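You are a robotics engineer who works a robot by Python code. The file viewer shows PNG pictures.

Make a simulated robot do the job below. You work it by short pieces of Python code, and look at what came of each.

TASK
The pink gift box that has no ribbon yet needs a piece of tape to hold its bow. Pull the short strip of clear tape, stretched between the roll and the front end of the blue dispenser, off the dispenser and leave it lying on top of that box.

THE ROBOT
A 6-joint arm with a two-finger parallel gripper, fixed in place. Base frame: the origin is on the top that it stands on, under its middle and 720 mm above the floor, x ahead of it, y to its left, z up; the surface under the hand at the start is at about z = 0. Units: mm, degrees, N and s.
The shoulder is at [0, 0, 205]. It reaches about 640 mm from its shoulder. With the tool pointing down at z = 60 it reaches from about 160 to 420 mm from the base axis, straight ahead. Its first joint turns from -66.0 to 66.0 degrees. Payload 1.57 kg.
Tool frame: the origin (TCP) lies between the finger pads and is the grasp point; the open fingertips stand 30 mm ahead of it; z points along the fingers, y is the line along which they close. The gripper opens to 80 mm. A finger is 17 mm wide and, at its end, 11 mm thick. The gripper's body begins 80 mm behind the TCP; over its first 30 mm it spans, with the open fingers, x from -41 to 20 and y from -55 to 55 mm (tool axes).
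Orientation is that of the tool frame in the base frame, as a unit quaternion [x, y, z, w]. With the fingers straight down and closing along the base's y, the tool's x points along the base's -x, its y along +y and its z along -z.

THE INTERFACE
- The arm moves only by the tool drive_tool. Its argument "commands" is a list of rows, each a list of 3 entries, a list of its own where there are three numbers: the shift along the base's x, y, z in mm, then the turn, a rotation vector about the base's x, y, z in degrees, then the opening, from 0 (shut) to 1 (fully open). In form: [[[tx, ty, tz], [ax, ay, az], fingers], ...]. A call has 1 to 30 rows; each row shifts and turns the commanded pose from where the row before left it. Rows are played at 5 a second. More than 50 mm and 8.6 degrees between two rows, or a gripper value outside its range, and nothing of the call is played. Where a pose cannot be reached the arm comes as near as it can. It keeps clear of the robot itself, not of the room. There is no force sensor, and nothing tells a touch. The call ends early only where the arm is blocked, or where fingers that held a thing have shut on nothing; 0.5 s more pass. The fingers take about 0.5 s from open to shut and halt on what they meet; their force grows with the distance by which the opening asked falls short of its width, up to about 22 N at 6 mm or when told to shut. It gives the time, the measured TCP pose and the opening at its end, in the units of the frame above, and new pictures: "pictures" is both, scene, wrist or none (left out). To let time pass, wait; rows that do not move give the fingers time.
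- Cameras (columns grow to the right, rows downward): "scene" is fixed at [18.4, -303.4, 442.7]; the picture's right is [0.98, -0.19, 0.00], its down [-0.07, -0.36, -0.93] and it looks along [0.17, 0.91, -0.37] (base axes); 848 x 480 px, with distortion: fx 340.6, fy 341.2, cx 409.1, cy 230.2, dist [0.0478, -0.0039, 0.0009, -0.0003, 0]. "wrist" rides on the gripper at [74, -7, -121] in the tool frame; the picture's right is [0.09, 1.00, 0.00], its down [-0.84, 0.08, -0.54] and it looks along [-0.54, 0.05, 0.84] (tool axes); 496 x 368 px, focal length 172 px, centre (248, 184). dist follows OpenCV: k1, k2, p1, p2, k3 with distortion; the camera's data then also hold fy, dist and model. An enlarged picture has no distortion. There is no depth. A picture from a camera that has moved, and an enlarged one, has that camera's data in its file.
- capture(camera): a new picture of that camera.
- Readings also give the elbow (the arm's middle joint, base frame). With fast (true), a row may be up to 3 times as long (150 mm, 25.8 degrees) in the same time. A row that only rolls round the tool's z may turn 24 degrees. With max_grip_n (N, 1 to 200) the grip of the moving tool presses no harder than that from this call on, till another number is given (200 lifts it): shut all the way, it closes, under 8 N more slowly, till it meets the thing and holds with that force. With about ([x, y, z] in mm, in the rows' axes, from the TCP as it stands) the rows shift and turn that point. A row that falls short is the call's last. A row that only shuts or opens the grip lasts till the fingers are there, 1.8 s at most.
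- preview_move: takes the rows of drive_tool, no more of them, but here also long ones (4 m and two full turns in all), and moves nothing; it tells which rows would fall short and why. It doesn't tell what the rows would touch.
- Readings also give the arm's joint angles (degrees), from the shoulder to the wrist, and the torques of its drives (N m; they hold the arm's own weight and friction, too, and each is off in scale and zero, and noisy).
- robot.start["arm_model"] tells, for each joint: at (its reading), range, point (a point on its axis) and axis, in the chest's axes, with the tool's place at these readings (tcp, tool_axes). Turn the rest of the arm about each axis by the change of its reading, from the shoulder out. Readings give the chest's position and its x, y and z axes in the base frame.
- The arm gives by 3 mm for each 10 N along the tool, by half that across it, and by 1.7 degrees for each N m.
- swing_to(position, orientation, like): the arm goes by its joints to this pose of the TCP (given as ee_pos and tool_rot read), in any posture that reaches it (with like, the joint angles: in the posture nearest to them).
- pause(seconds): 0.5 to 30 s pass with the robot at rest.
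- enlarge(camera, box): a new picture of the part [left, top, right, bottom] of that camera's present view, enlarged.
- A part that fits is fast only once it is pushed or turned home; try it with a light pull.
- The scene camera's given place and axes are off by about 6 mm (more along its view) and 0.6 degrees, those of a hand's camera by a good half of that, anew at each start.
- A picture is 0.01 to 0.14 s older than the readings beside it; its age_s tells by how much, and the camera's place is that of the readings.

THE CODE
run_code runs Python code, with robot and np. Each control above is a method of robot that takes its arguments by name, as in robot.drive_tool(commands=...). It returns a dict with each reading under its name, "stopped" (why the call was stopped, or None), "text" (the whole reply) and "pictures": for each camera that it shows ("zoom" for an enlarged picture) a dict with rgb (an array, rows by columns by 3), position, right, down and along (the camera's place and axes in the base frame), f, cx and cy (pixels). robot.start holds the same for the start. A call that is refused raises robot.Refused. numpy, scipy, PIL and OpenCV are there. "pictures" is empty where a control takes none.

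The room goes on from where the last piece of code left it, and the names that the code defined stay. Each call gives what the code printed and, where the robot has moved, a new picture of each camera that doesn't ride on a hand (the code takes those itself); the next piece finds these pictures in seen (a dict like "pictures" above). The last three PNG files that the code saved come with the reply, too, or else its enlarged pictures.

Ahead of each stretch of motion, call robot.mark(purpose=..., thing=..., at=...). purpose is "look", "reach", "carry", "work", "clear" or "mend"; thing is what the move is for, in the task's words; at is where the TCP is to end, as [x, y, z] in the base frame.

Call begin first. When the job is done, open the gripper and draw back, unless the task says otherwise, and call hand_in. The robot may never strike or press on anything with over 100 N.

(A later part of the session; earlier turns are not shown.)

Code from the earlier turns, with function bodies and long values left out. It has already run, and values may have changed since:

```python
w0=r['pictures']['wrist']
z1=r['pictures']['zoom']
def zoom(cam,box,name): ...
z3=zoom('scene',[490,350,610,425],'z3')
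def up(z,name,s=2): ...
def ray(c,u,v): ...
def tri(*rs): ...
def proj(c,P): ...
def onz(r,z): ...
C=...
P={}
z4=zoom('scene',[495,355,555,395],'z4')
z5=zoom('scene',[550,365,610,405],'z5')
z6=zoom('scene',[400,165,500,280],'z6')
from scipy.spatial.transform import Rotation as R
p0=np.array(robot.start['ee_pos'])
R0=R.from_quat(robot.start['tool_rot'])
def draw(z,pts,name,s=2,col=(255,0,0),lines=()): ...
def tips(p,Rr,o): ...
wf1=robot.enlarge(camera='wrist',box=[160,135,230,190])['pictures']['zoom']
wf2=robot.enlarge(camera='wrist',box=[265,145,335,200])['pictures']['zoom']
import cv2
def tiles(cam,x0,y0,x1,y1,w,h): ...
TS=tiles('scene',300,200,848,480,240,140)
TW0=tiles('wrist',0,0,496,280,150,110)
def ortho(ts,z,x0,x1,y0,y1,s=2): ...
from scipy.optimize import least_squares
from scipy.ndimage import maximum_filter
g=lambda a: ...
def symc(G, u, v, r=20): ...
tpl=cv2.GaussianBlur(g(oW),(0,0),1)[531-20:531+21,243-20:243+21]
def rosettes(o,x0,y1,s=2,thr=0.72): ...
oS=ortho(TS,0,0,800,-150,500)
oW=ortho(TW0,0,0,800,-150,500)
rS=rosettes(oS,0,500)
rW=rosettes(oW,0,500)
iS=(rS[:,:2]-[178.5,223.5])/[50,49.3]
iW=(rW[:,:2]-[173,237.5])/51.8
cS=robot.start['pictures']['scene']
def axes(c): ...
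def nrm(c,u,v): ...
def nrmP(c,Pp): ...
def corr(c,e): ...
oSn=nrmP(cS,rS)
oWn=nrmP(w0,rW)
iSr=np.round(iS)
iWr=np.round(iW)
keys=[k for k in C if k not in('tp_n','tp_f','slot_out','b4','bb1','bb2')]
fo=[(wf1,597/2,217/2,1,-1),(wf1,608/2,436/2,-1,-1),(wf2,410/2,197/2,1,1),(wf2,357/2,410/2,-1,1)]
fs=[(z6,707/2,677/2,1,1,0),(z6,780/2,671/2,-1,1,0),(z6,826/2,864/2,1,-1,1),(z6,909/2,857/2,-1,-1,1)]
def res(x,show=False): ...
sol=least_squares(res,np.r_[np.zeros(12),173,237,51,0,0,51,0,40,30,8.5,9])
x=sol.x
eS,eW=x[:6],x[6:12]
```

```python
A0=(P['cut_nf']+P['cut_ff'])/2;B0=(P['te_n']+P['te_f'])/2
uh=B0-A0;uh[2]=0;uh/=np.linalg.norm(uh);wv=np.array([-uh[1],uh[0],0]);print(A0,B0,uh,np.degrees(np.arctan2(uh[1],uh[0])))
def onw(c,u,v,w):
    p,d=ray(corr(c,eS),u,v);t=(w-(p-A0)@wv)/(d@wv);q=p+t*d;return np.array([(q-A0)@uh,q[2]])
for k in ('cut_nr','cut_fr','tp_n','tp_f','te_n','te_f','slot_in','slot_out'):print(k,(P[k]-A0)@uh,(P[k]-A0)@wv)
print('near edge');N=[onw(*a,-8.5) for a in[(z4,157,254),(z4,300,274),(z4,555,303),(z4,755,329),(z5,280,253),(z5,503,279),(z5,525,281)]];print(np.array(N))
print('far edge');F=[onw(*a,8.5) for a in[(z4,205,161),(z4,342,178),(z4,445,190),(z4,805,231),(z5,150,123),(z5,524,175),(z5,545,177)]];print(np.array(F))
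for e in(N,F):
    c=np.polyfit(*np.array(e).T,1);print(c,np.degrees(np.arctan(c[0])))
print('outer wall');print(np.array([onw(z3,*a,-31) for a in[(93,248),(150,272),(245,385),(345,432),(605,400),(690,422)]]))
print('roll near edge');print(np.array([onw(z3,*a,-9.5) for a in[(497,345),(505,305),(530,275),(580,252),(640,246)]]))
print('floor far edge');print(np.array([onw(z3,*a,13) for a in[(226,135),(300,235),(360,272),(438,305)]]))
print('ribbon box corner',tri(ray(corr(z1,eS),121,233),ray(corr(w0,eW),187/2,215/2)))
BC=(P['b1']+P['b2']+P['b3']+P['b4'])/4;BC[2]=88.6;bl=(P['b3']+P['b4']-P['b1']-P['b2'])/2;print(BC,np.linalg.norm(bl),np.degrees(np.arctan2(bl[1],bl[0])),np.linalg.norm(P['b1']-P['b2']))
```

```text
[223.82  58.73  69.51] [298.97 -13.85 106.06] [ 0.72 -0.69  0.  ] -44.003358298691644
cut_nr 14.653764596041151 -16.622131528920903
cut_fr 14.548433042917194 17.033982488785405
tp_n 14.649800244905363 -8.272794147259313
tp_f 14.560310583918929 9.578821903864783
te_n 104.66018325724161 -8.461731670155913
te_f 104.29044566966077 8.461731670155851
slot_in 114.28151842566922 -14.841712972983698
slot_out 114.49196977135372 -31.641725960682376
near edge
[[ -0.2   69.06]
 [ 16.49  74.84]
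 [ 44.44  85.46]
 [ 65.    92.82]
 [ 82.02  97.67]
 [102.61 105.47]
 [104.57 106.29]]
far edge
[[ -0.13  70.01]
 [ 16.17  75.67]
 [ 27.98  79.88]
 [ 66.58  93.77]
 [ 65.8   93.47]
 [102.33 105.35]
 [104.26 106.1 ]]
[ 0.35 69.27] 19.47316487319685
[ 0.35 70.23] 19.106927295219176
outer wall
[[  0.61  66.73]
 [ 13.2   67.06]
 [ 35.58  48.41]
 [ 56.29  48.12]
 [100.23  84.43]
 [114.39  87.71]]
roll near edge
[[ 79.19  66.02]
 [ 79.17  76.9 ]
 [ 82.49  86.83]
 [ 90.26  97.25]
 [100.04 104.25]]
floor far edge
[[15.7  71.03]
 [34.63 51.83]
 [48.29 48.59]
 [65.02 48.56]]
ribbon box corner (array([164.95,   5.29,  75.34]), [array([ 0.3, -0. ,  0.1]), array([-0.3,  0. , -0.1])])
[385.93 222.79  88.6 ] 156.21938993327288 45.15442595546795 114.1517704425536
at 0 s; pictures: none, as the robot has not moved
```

```python
SL=19.3
def toolR(yaw,tilt):
    # yaw: heading of the strip (cutter -> roll end); tilt: fingers lean toward that heading
    return R.from_euler('z',yaw,degrees=True)*R.from_euler('y',-tilt,degrees=True)*R.from_quat([0,1,0,0])
def rows_from(poses,pa,Ra):
    rows=[]
    for p,Rr,o in poses:
        rows.append([[float(v) for v in p-pa],[float(v) for v in (Rr*Ra.inv()).as_rotvec(degrees=True)],float(o)]);pa,Ra=p,Rr
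    return rows
ease=lambda t:t*t*(3-2*t)
def slerp(Ra,Rb,s): return R.from_rotvec((Rb*Ra.inv()).as_rotvec()*s)*Ra
def seg(pa,Ra,oa,pb,Rb,ob,n):
    return [(pa+(pb-pa)*ease(t),slerp(Ra,Rb,ease(t)),oa+(ob-oa)*t) for t in np.arange(1,n+1)/n]
AL=12
G=A0+uh*50;G[2]=69.8+0.349*50
Rg=toolR(-44,SL+AL);zg=Rg.apply([0,0,1]);pg=G-23*zg;pp=pg-42*zg
Rp=toolR(45,AL);zp=Rp.apply([0,0,1]);pl=BC+[-1.6,-1.6,11]-23*zp
print(G,pg,pp,pl,zg,zp)
path=seg(p0,R0,1,pp,Rg,.55,11)+seg(pp,Rg,.55,pg,Rg,.55,2)+seg(pg,Rg,.55,pg+[-15,15,60],Rg,.55,2)+seg(pg+[-15,15,60],Rg,.55,pl+[0,0,35],Rp,.55,10)+seg(pl+[0,0,35],Rp,.55,pl,Rp,.55,2)
print(robot.preview_move(commands=rows_from(path,p0,R0))['text'])
```

```text
[259.79  24.    87.25] [251.19  32.3  106.9 ] [235.5   47.46 142.79] [380.94 217.81 122.1 ] [ 0.37 -0.36 -0.85] [ 0.15  0.15 -0.98]
every row is in reach
at 0 s; pictures: scene
```

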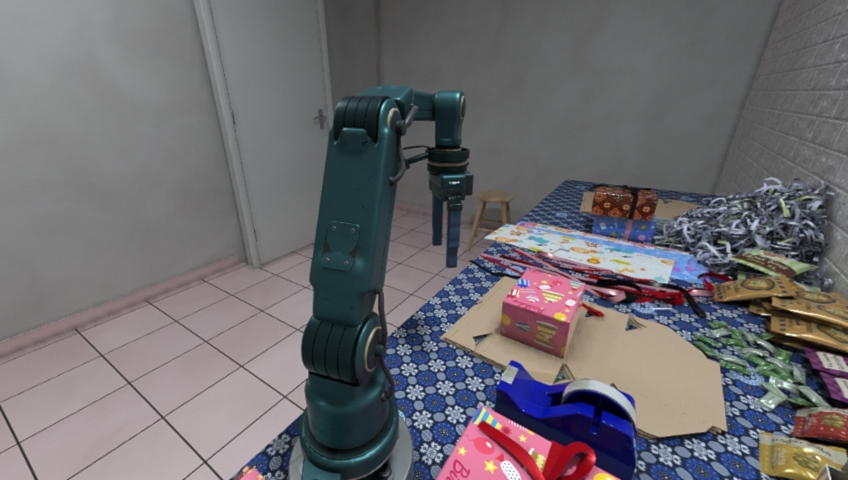

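```python
cmd=[p0,R0,1.0]
def go(poses,**kw):
    global cmd,last
    r=robot.drive_tool(commands=rows_from(poses,cmd[0],cmd[1]),**kw);cmd=list(poses[-1]);last=r
    print(r['text']);print('err',np.array(r['ee_pos'])-cmd[0],(R.from_quat(r['tool_rot'])*cmd[1].inv()).as_rotvec(degrees=True))
    return r
def Z(cam,box): return corr(robot.enlarge(camera=cam,box=box)['pictures']['zoom'],eS if cam=='scene' else eW)
def SP(s,w): 
    q=A0+uh*s+wv*w;q[2]=69.8+0.349*s;return q
SC=[SP(0,-8.5),SP(104.5,-8.5),SP(104.5,8.5),SP(0,8.5)];loop=lambda c:[(c[i],c[(i+1)%4]) for i in range(4)]
robot.mark(purpose='reach',thing='strip of clear tape',at=[float(v) for v in pg])
r=go(seg(p0,R0,1,pp,Rg,.5,11),pictures='wrist')
w1=corr(r['pictures']['wrist'],eW);T=tips(np.array(r['ee_pos']),R.from_quat(r['tool_rot']),r['opening'])
a1=Z('wrist',[178,85,318,205]);b1=Z('scene',[470,300,650,440])
draw(w1,[],'a');draw(a1,T+SC+[SP(50,-8.5),SP(50,8.5)],'b');draw(b1,T+SC,'c')
```

```text
time: 2.8
ee_pos: [235.8, 47.9, 142.9]
tool_rot: [0.359, 0.894, -0.102, 0.249]
opening: 40.4
joint angles: [-47.4, 1.1, 0.0, 135.1, -40.7, 52.5, 119.1]
joint torques: [0.57, -2.14, 0.18, -1.68, -0.47, 0.23, -0.08]
elbow: [21.6, 25.6, 429.0]
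joints allow a turn about the tool's z of: [50.0, -290.0]
chest position: [0.1, -1.0, 205.4]
chest axes: [[1.0, 0.0, 0.0], [0.0, 1.0, 0.0], [0.0, 0.0, 1.0]]
err [0.3  0.44 0.11] [-0.09  0.21  0.18]
at 3 s; pictures: scene, a.png, b.png, c.png
```

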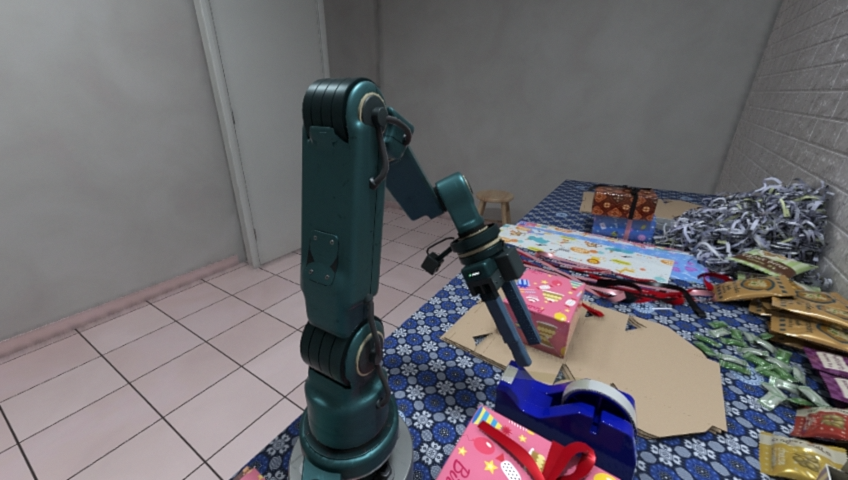

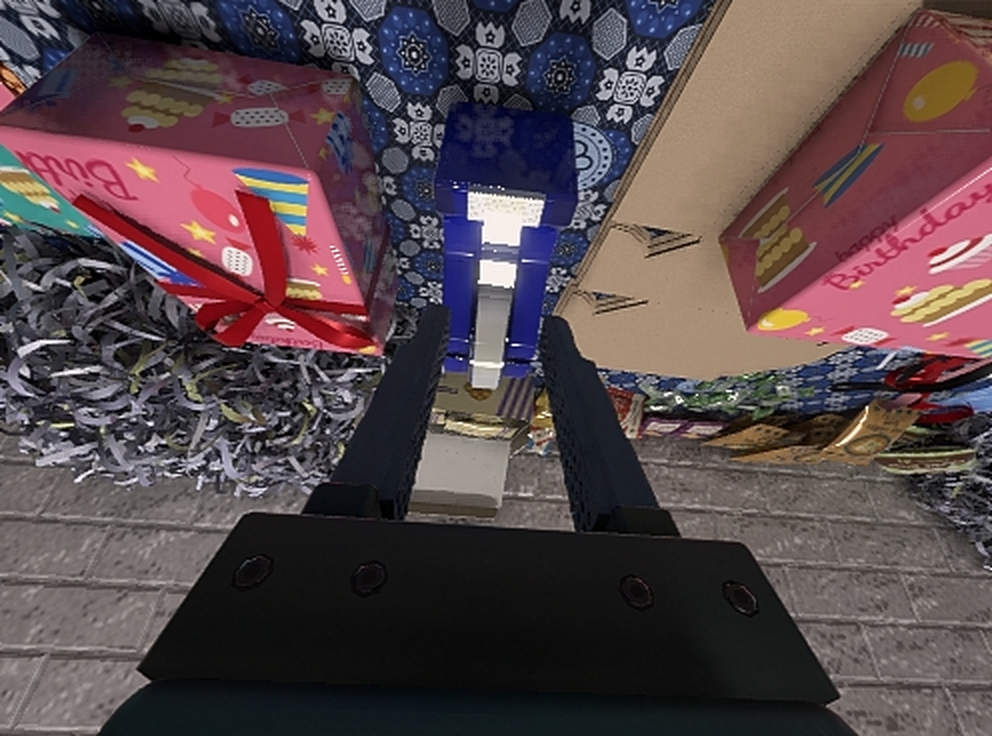

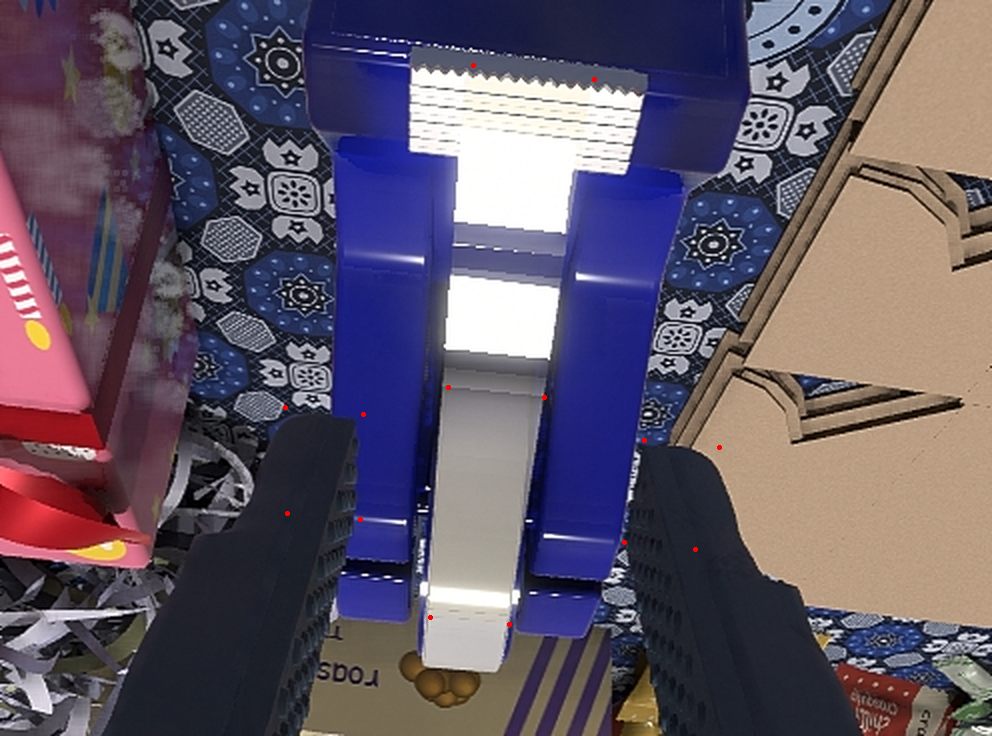

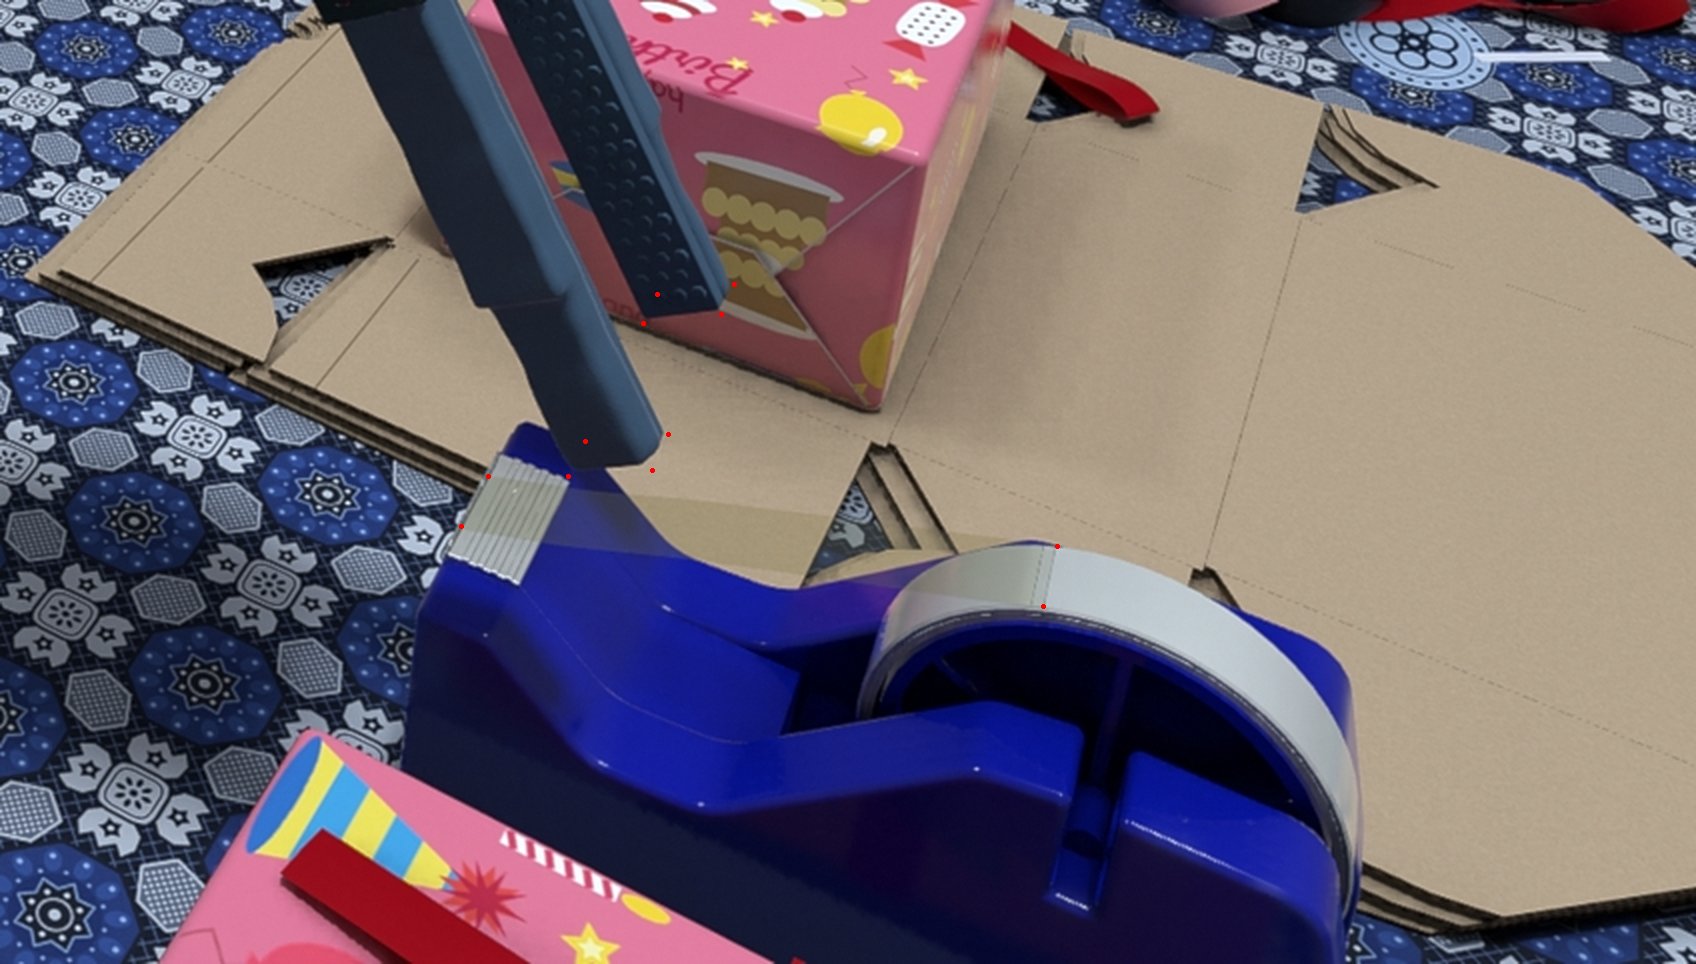

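```python
pg2=pg-0.9*wv+0.5*zg
robot.mark(purpose='reach',thing='strip of clear tape',at=[float(v) for v in pg2])
r=go(seg(pp,Rg,.5,pg2,Rg,.42,5)+[(pg2,Rg,.42),(pg2,Rg,0)],max_grip_n=12,pictures='wrist')
T=tips(np.array(r['ee_pos']),R.from_quat(r['tool_rot']),r['opening'])
a1=Z('wrist',[188,100,308,220]);b1=Z('scene',[490,340,620,420])
draw(a1,[],'b');draw(b1,[],'c')
```

```text
time: 5.2
ee_pos: [251.2, 31.8, 105.5]
tool_rot: [0.361, 0.893, -0.103, 0.249]
opening: 17.8
joint angles: [-39.3, 8.0, 0.0, 141.0, -52.7, 40.3, 127.2]
joint torques: [0.4, -2.5, 0.15, -1.45, -0.26, 0.34, -0.01]
elbow: [41.7, 33.4, 425.5]
joints allow a turn about the tool's z of: [40.0, -300.0]
chest position: [0.1, -1.0, 205.4]
chest axes: [[1.0, 0.0, 0.0], [0.0, 1.0, 0.0], [0.0, 0.0, 1.0]]
err [ 0.44  0.33 -0.98] [-0.14  0.2  -0.09]
at 5 s; pictures: scene, b.png, c.png
```

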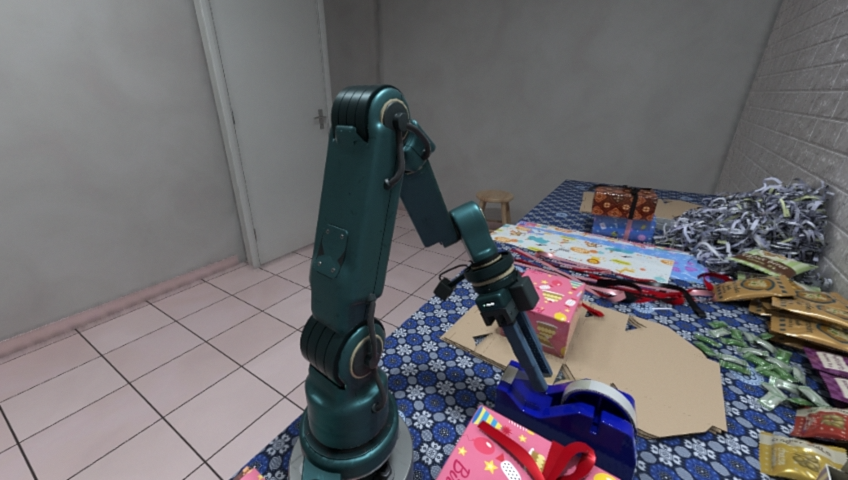

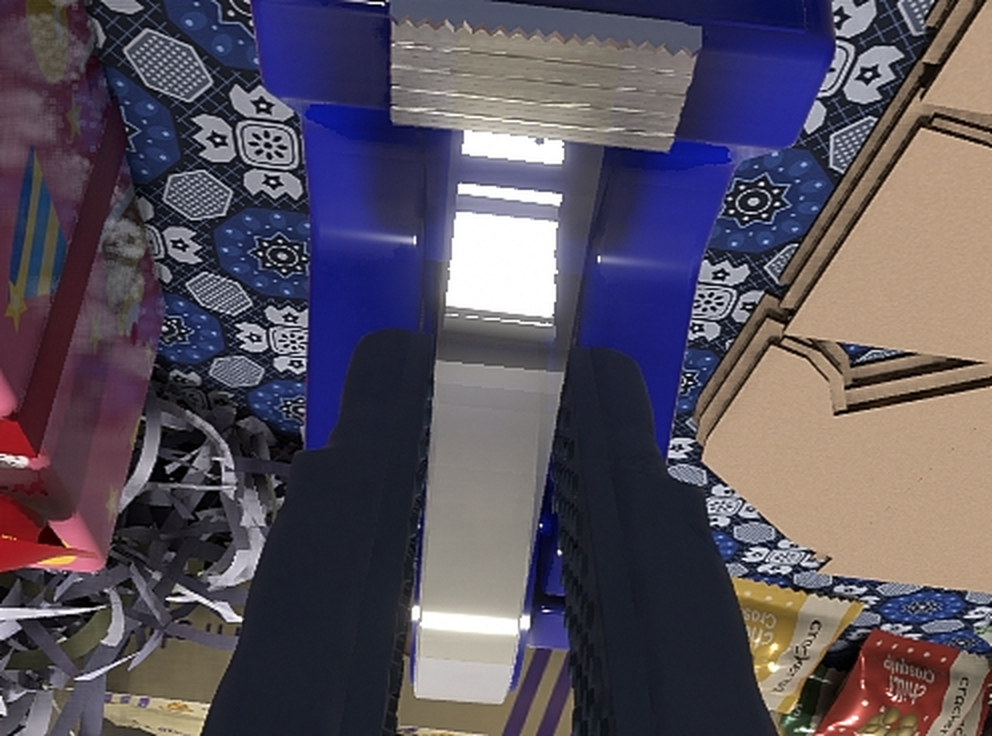

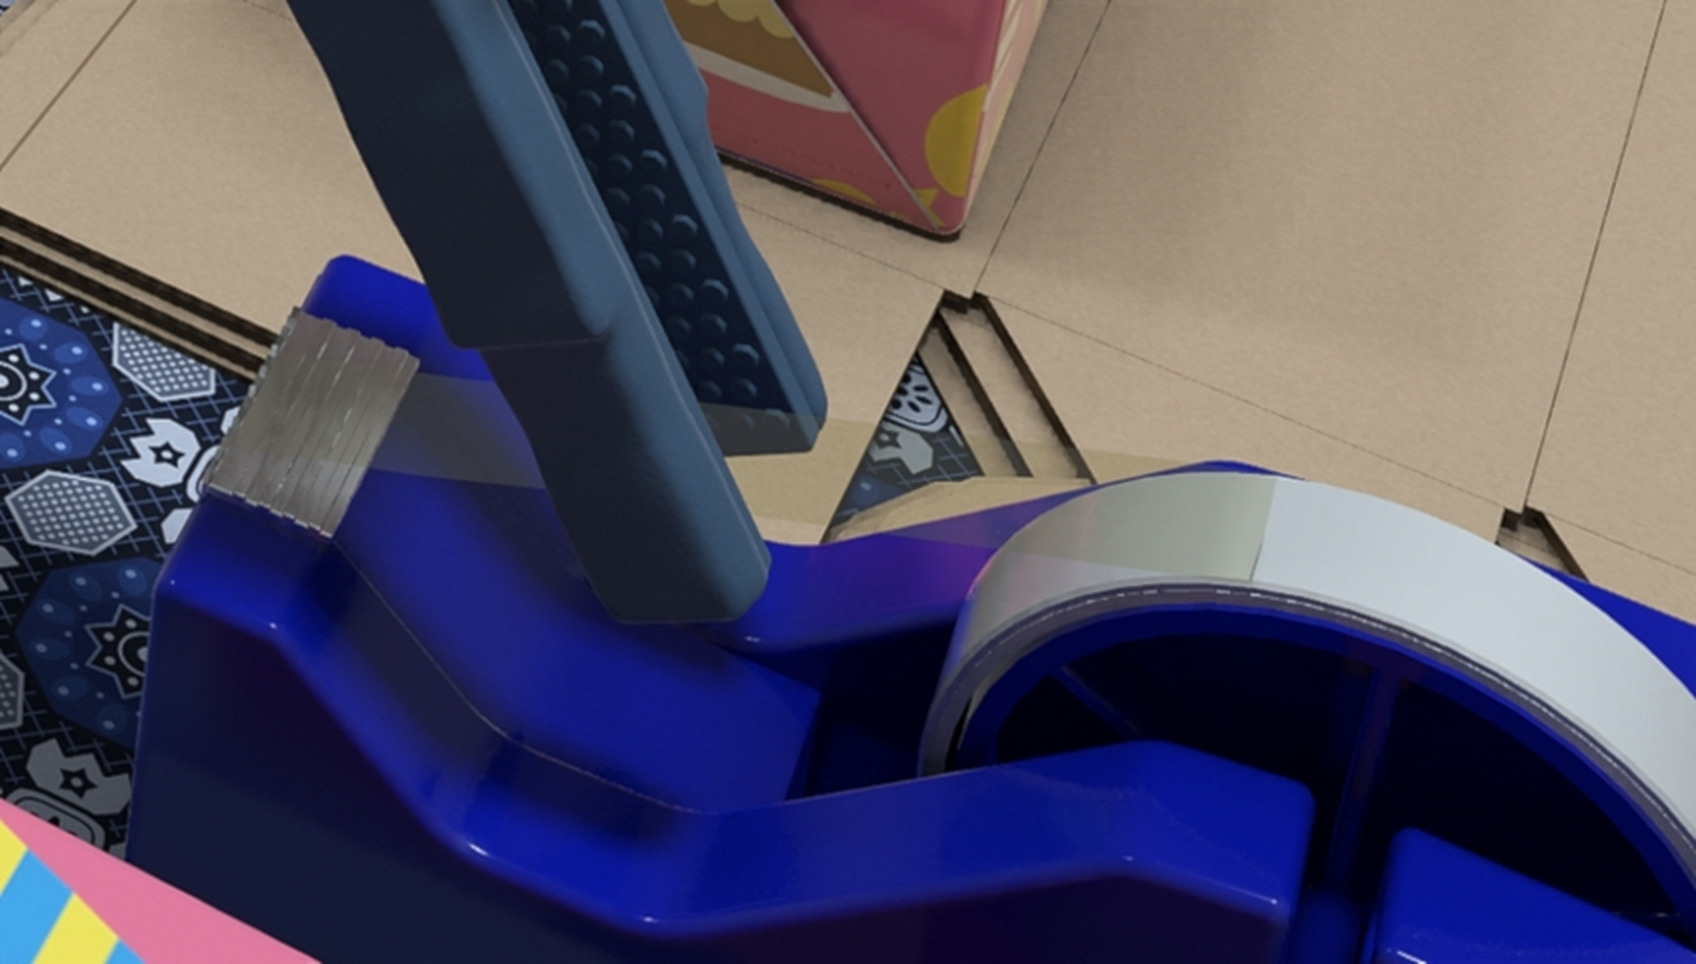

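```python
nn=-toolR(-44,SL).apply([0,0,1])
pu=pg2+nn*40
robot.mark(purpose='work',thing='strip of clear tape',at=[float(v) for v in pu])
r=go([(pg2+nn*d,Rg,0) for d in(1.5,4.5,9,15,23,32,40)],pictures='wrist')
a1=Z('wrist',[178,80,318,230]);b1=Z('scene',[480,320,650,440])
draw(a1,[],'b');draw(b1,SC,'c')
```

```text
time: 7.1
ee_pos: [241.6, 40.6, 143.3]
tool_rot: [0.361, 0.893, -0.103, 0.249]
opening: 17.8
joint angles: [-44.7, 1.2, 0.0, 134.7, -41.3, 51.7, 117.2]
joint torques: [0.15, -2.42, 0.18, -1.89, -0.46, 0.27, -0.07]
elbow: [20.4, 19.7, 431.9]
joints allow a turn about the tool's z of: [50.0, -290.0]
chest position: [0.1, -1.0, 205.4]
chest axes: [[1.0, 0.0, 0.0], [0.0, 1.0, 0.0], [0.0, 0.0, 1.0]]
err [ 0.36 -0.05 -0.93] [-0.14  0.2  -0.09]
at 7 s; pictures: scene, b.png, c.png
```

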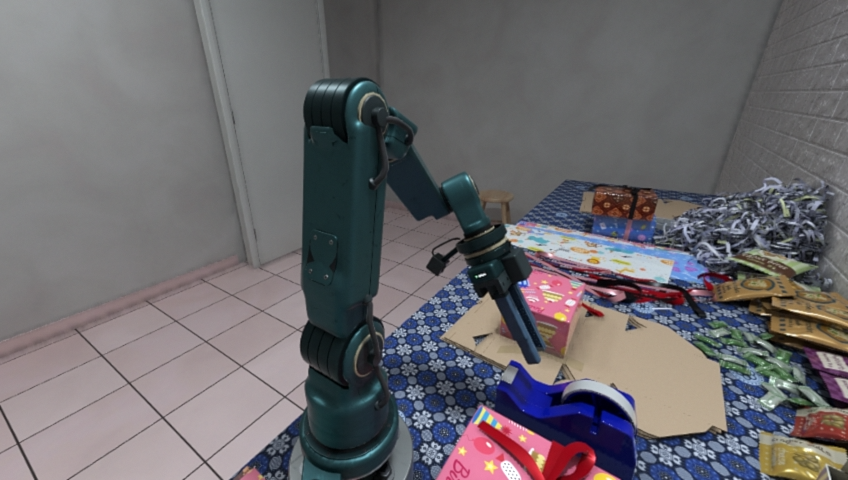

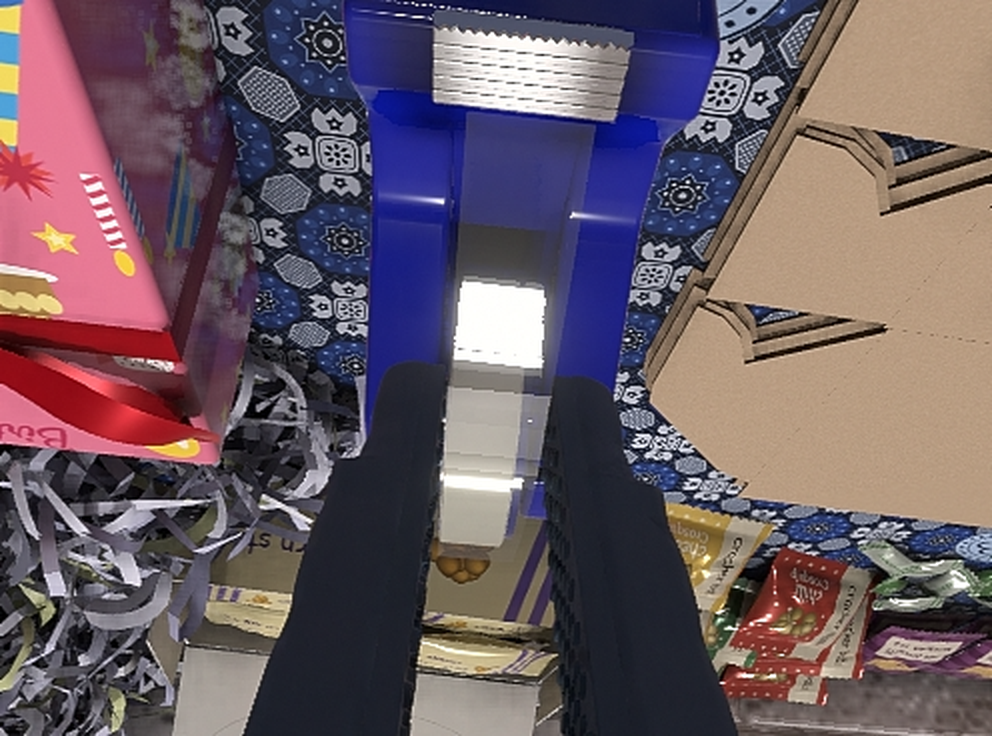

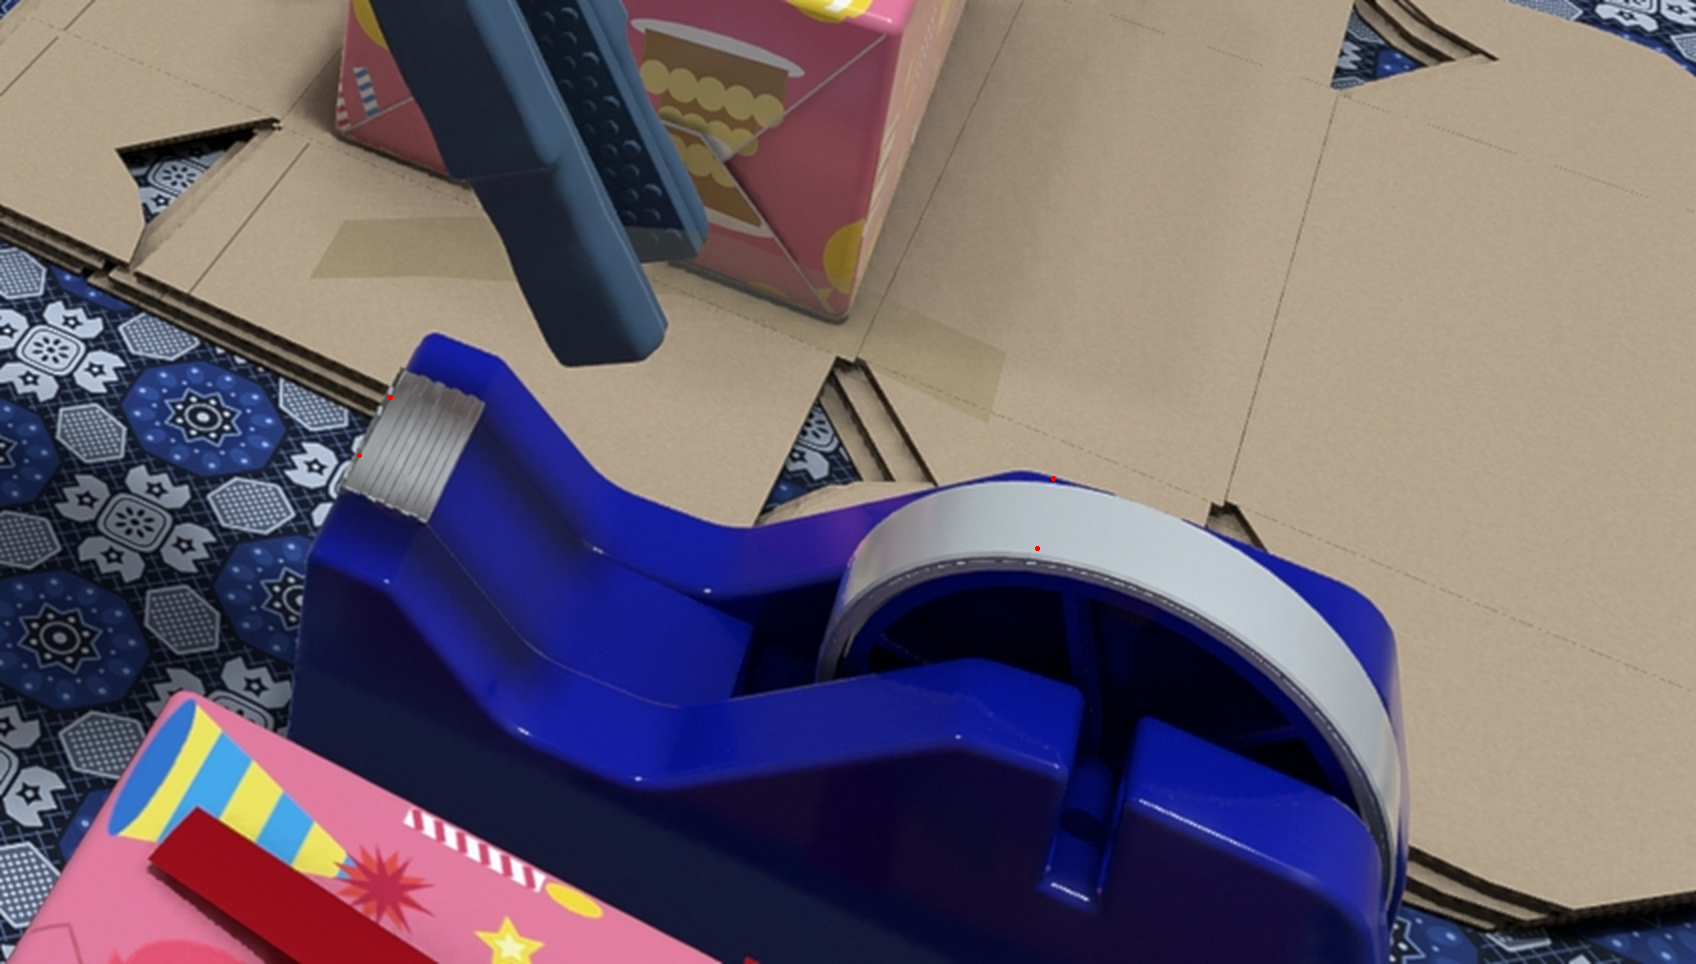

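```python
pm=np.array(last['ee_pos']);Rm=R.from_quat(last['tool_rot']);ym=Rm.apply([0,1,0])
def ontool(c,u,v,w):
    p,d=ray(c,u,v);t=(w-(p-pm)@ym)/(d@ym);return Rm.inv().apply(p+t*d-pm)
sh=np.array([ontool(b1,u/2,v/2,w) for u,v,w in[(310,278,-8.7),(430,274,-8.7),(512,282,-8.7),(665,300,-8.7),(800,345,-8.7),(989,423,-8.7),(345,220,8.7),(470,217,8.7),(630,228,8.7),(685,231,8.7),(890,303,8.7),(1006,353,8.7)]])
print(sh);print(Rp.apply(sh-[0,0,23]))
ph=pl+[0,0,24]
def bez(Ps,s):
    a,b,c,d=Ps;return (1-s)**3*a+3*(1-s)**2*s*b+3*(1-s)*s*s*c+s**3*d
n=18
carry=[(bez([pu,pu+[0,25,45],ph+[-35,-40,45],ph],ease(t)),toolR(-44+89*ease(t),SL+AL-SL*ease(t)),0) for t in np.arange(1,n+1)/n]
for p,Rr,o in carry: q=p+Rr.apply(sh);print(p,q[0],q[-1])
rw=rows_from(carry,cmd[0],cmd[1]);print(max(np.linalg.norm(a[1]) for a in rw),max(np.linalg.norm(a[0]) for a in rw))
print(robot.preview_move(commands=rw)['text'])
```

```text
[[ 51.93  -8.7   13.82]
 [ 29.1   -8.7   15.49]
 [ 15.15  -8.7   18.53]
 [ -9.34  -8.7   24.45]
 [-27.53  -8.7   34.39]
 [-50.53  -8.7   50.06]
 [ 51.45   8.7   13.34]
 [ 27.53   8.7   15.66]
 [  0.09   8.7   21.14]
 [ -8.97   8.7   22.79]
 [-36.49   8.7   39.24]
 [-50.57   8.7   49.64]]
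[[-31.11 -43.42  -1.82]
 [-15.08 -27.38   1.29]
 [ -4.98 -17.29   1.22]
 [ 12.83   0.52   0.53]
 [ 26.87  14.57  -5.41]
 [ 45.08  32.78 -15.96]
 [-43.16 -30.86  -1.25]
 [-26.27 -13.97   1.46]
 [ -6.49   5.81   1.8 ]
 [  0.02  12.32   2.07]
 [ 21.48  33.78  -8.29]
 [ 32.74  45.05 -15.54]]
[241.27  41.34 145.42] [208.12  60.54 106.75] [297.48   0.48 129.07]
[241.61  43.53 148.7 ] [207.48  61.62 110.35] [299.28   5.   131.77]
[242.9   47.58 153.52] [207.31  63.84 115.67] [302.65  12.83 135.66]
[245.9   53.96 159.2 ] [208.56  67.65 122.03] [308.    24.34 140.14]
[251.25  63.03 165.06] [212.07  73.39 128.72] [315.55  39.75 144.57]
[259.32  74.9  170.47] [218.45  81.21 135.07] [325.31  58.98 148.37]
[270.1   89.34 174.84] [227.89  90.97 140.51] [336.95  81.54 151.01]
[283.22 105.84 177.75] [240.23 102.27 144.56] [349.85 106.56 152.11]
[297.97 123.61 178.91] [254.88 114.53 146.91] [363.21 132.87 151.43]
[313.44 141.68 178.21] [271.01 127.02 147.43] [376.16 159.15 148.92]
[328.66 159.08 175.73] [287.61 139.   146.16] [387.9  184.06 144.69]
[342.71 174.92 171.71] [303.64 149.82 143.31] [397.79 206.47 139.03]
[354.87 188.54 166.58] [318.2  159.   139.28] [405.46 225.56 132.42]
[364.71 199.54 160.9 ] [330.61 166.27 134.57] [410.88 240.87 125.44]
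[372.09 207.79 155.33] [340.43 171.59 129.83] [414.26 252.33 118.79]
[377.1  213.44 150.56] [347.49 175.13 125.7 ] [416.08 260.17 113.22]
[379.99 216.72 147.29] [351.76 177.12 122.83] [416.86 264.72 109.43]
[380.94 217.81 146.1 ] [353.21 177.77 121.78] [417.07 266.23 108.06]
7.557584266495426 23.801147776933497
every row is in reach
at 7 s; pictures: scene
```

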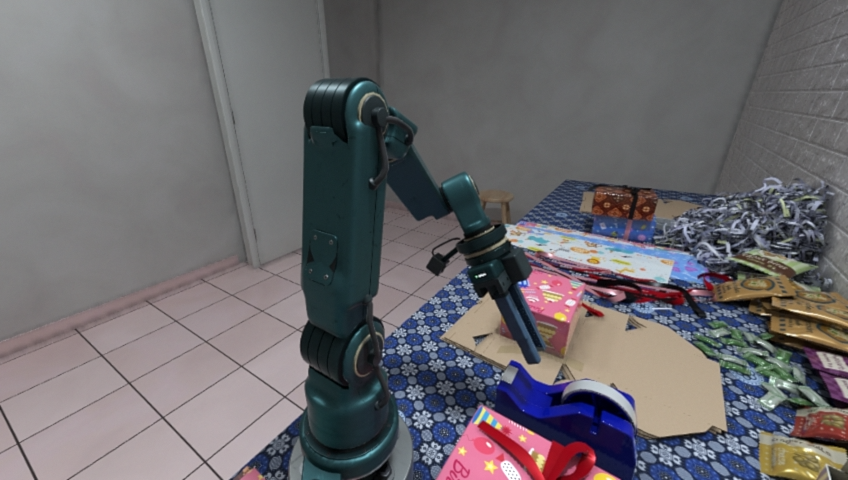

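```python
TP=17
Rp=toolR(45,TP);zp=Rp.apply([0,0,1]);pl=BC+[-1.5,-1.5,11.5]-23*zp;ph=pl+[0,0,22]
carry=[(bez([pu,pu+[0,25,45],ph+[-35,-40,45],ph],ease(t)),toolR(-44+89*ease(t),SL+AL+(TP-SL-AL)*ease(t)),0) for t in np.arange(1,n+1)/n]
robot.mark(purpose='carry',thing='strip of clear tape',at=[float(v) for v in pl])
r=go(carry,pictures='wrist')
T=tips(np.array(r['ee_pos']),R.from_quat(r['tool_rot']),r['opening'])
a2=Z('wrist',[148,60,348,240]);b2=Z('scene',[490,245,610,330])
BP=[P[k] for k in('b1','b2','b3','b4','s1','s2','s3','s4')]
draw(a2,BP,'b');draw(b2,BP+T,'c')
```

```text
time: 11.1
ee_pos: [380.5, 216.3, 143.3]
tool_rot: [-0.379, 0.914, 0.057, 0.137]
opening: 17.8
joint angles: [-33.2, 46.3, 0.0, 48.7, 3.7, 68.2, -12.6]
joint torques: [0.68, -5.39, 0.14, -2.29, -0.29, -0.35, -0.08]
elbow: [151.6, 99.4, 343.9]
joints allow a turn about the tool's z of: [180.0, -160.0]
chest position: [0.1, -1.0, 205.4]
chest axes: [[1.0, 0.0, 0.0], [0.0, 1.0, 0.0], [0.0, 0.0, 1.0]]
err [ 0.83 -0.23 -0.8 ] [ 0.05 -0.03  0.05]
at 11 s; pictures: scene, b.png, c.png
```

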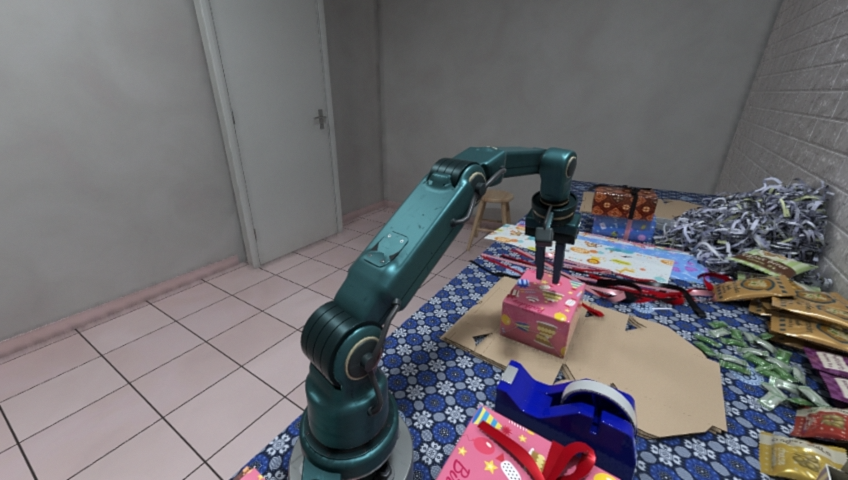

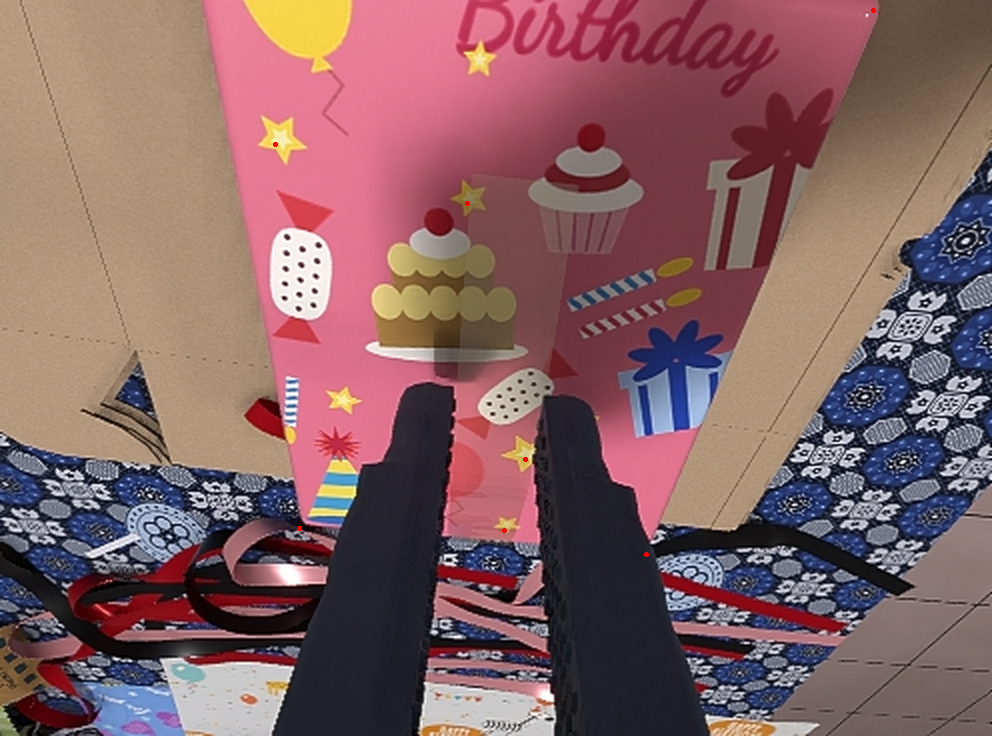

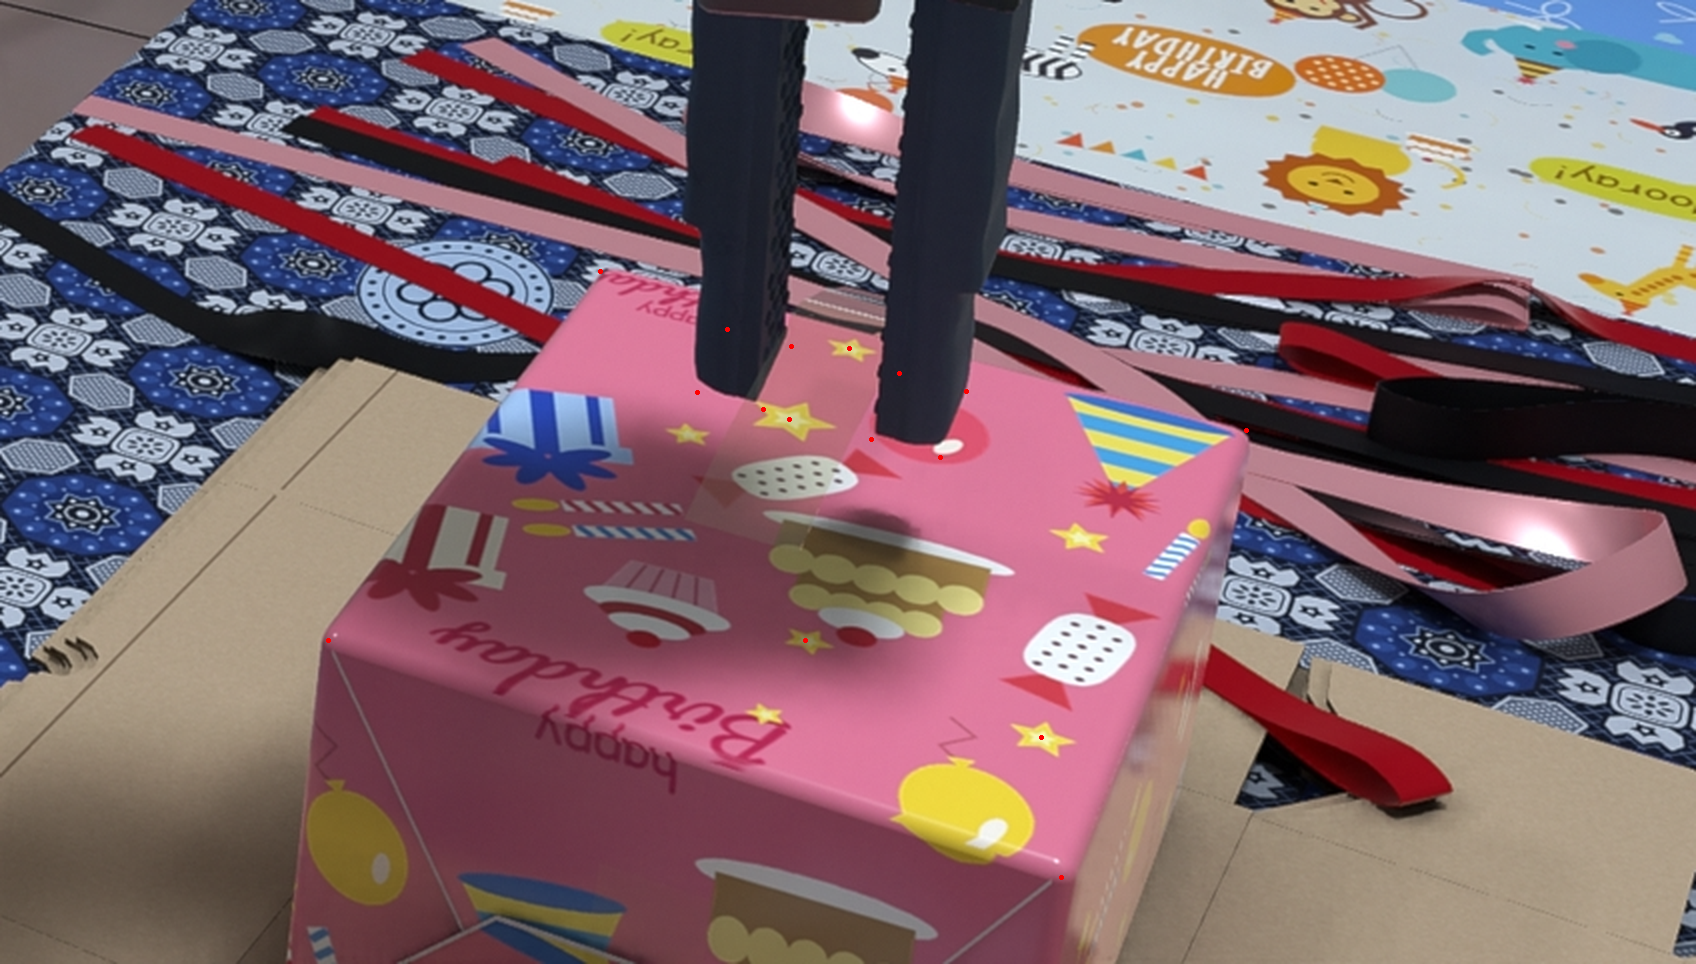

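```python
pl2=pl+[0,0,-0.5]
robot.mark(purpose='carry',thing='strip of clear tape',at=[float(v) for v in pl2])
r=go(seg(ph,Rp,0,pl2,Rp,0,5))
a2=Z('wrist',[178,85,318,225]);b2=Z('scene',[500,255,600,325])
draw(a2,[],'b');draw(b2,[],'c')
```

```text
time: 12.5
ee_pos: [379.5, 216.2, 121.4]
tool_rot: [-0.379, 0.914, 0.057, 0.137]
opening: 17.8
joint angles: [-33.2, 46.6, 0.0, 54.6, 3.9, 62.1, -13.1]
joint torques: [0.16, -6.09, 0.11, -1.84, -0.37, -0.36, -0.06]
elbow: [148.2, 98.6, 344.7]
joints allow a turn about the tool's z of: [180.0, -160.0]
chest position: [0.1, -1.0, 205.4]
chest axes: [[1.0, 0.0, 0.0], [0.0, 1.0, 0.0], [0.0, 0.0, 1.0]]
err [-0.17 -0.33 -0.2 ] [ 0.05 -0.03  0.05]
at 12 s; pictures: scene, b.png, c.png
```

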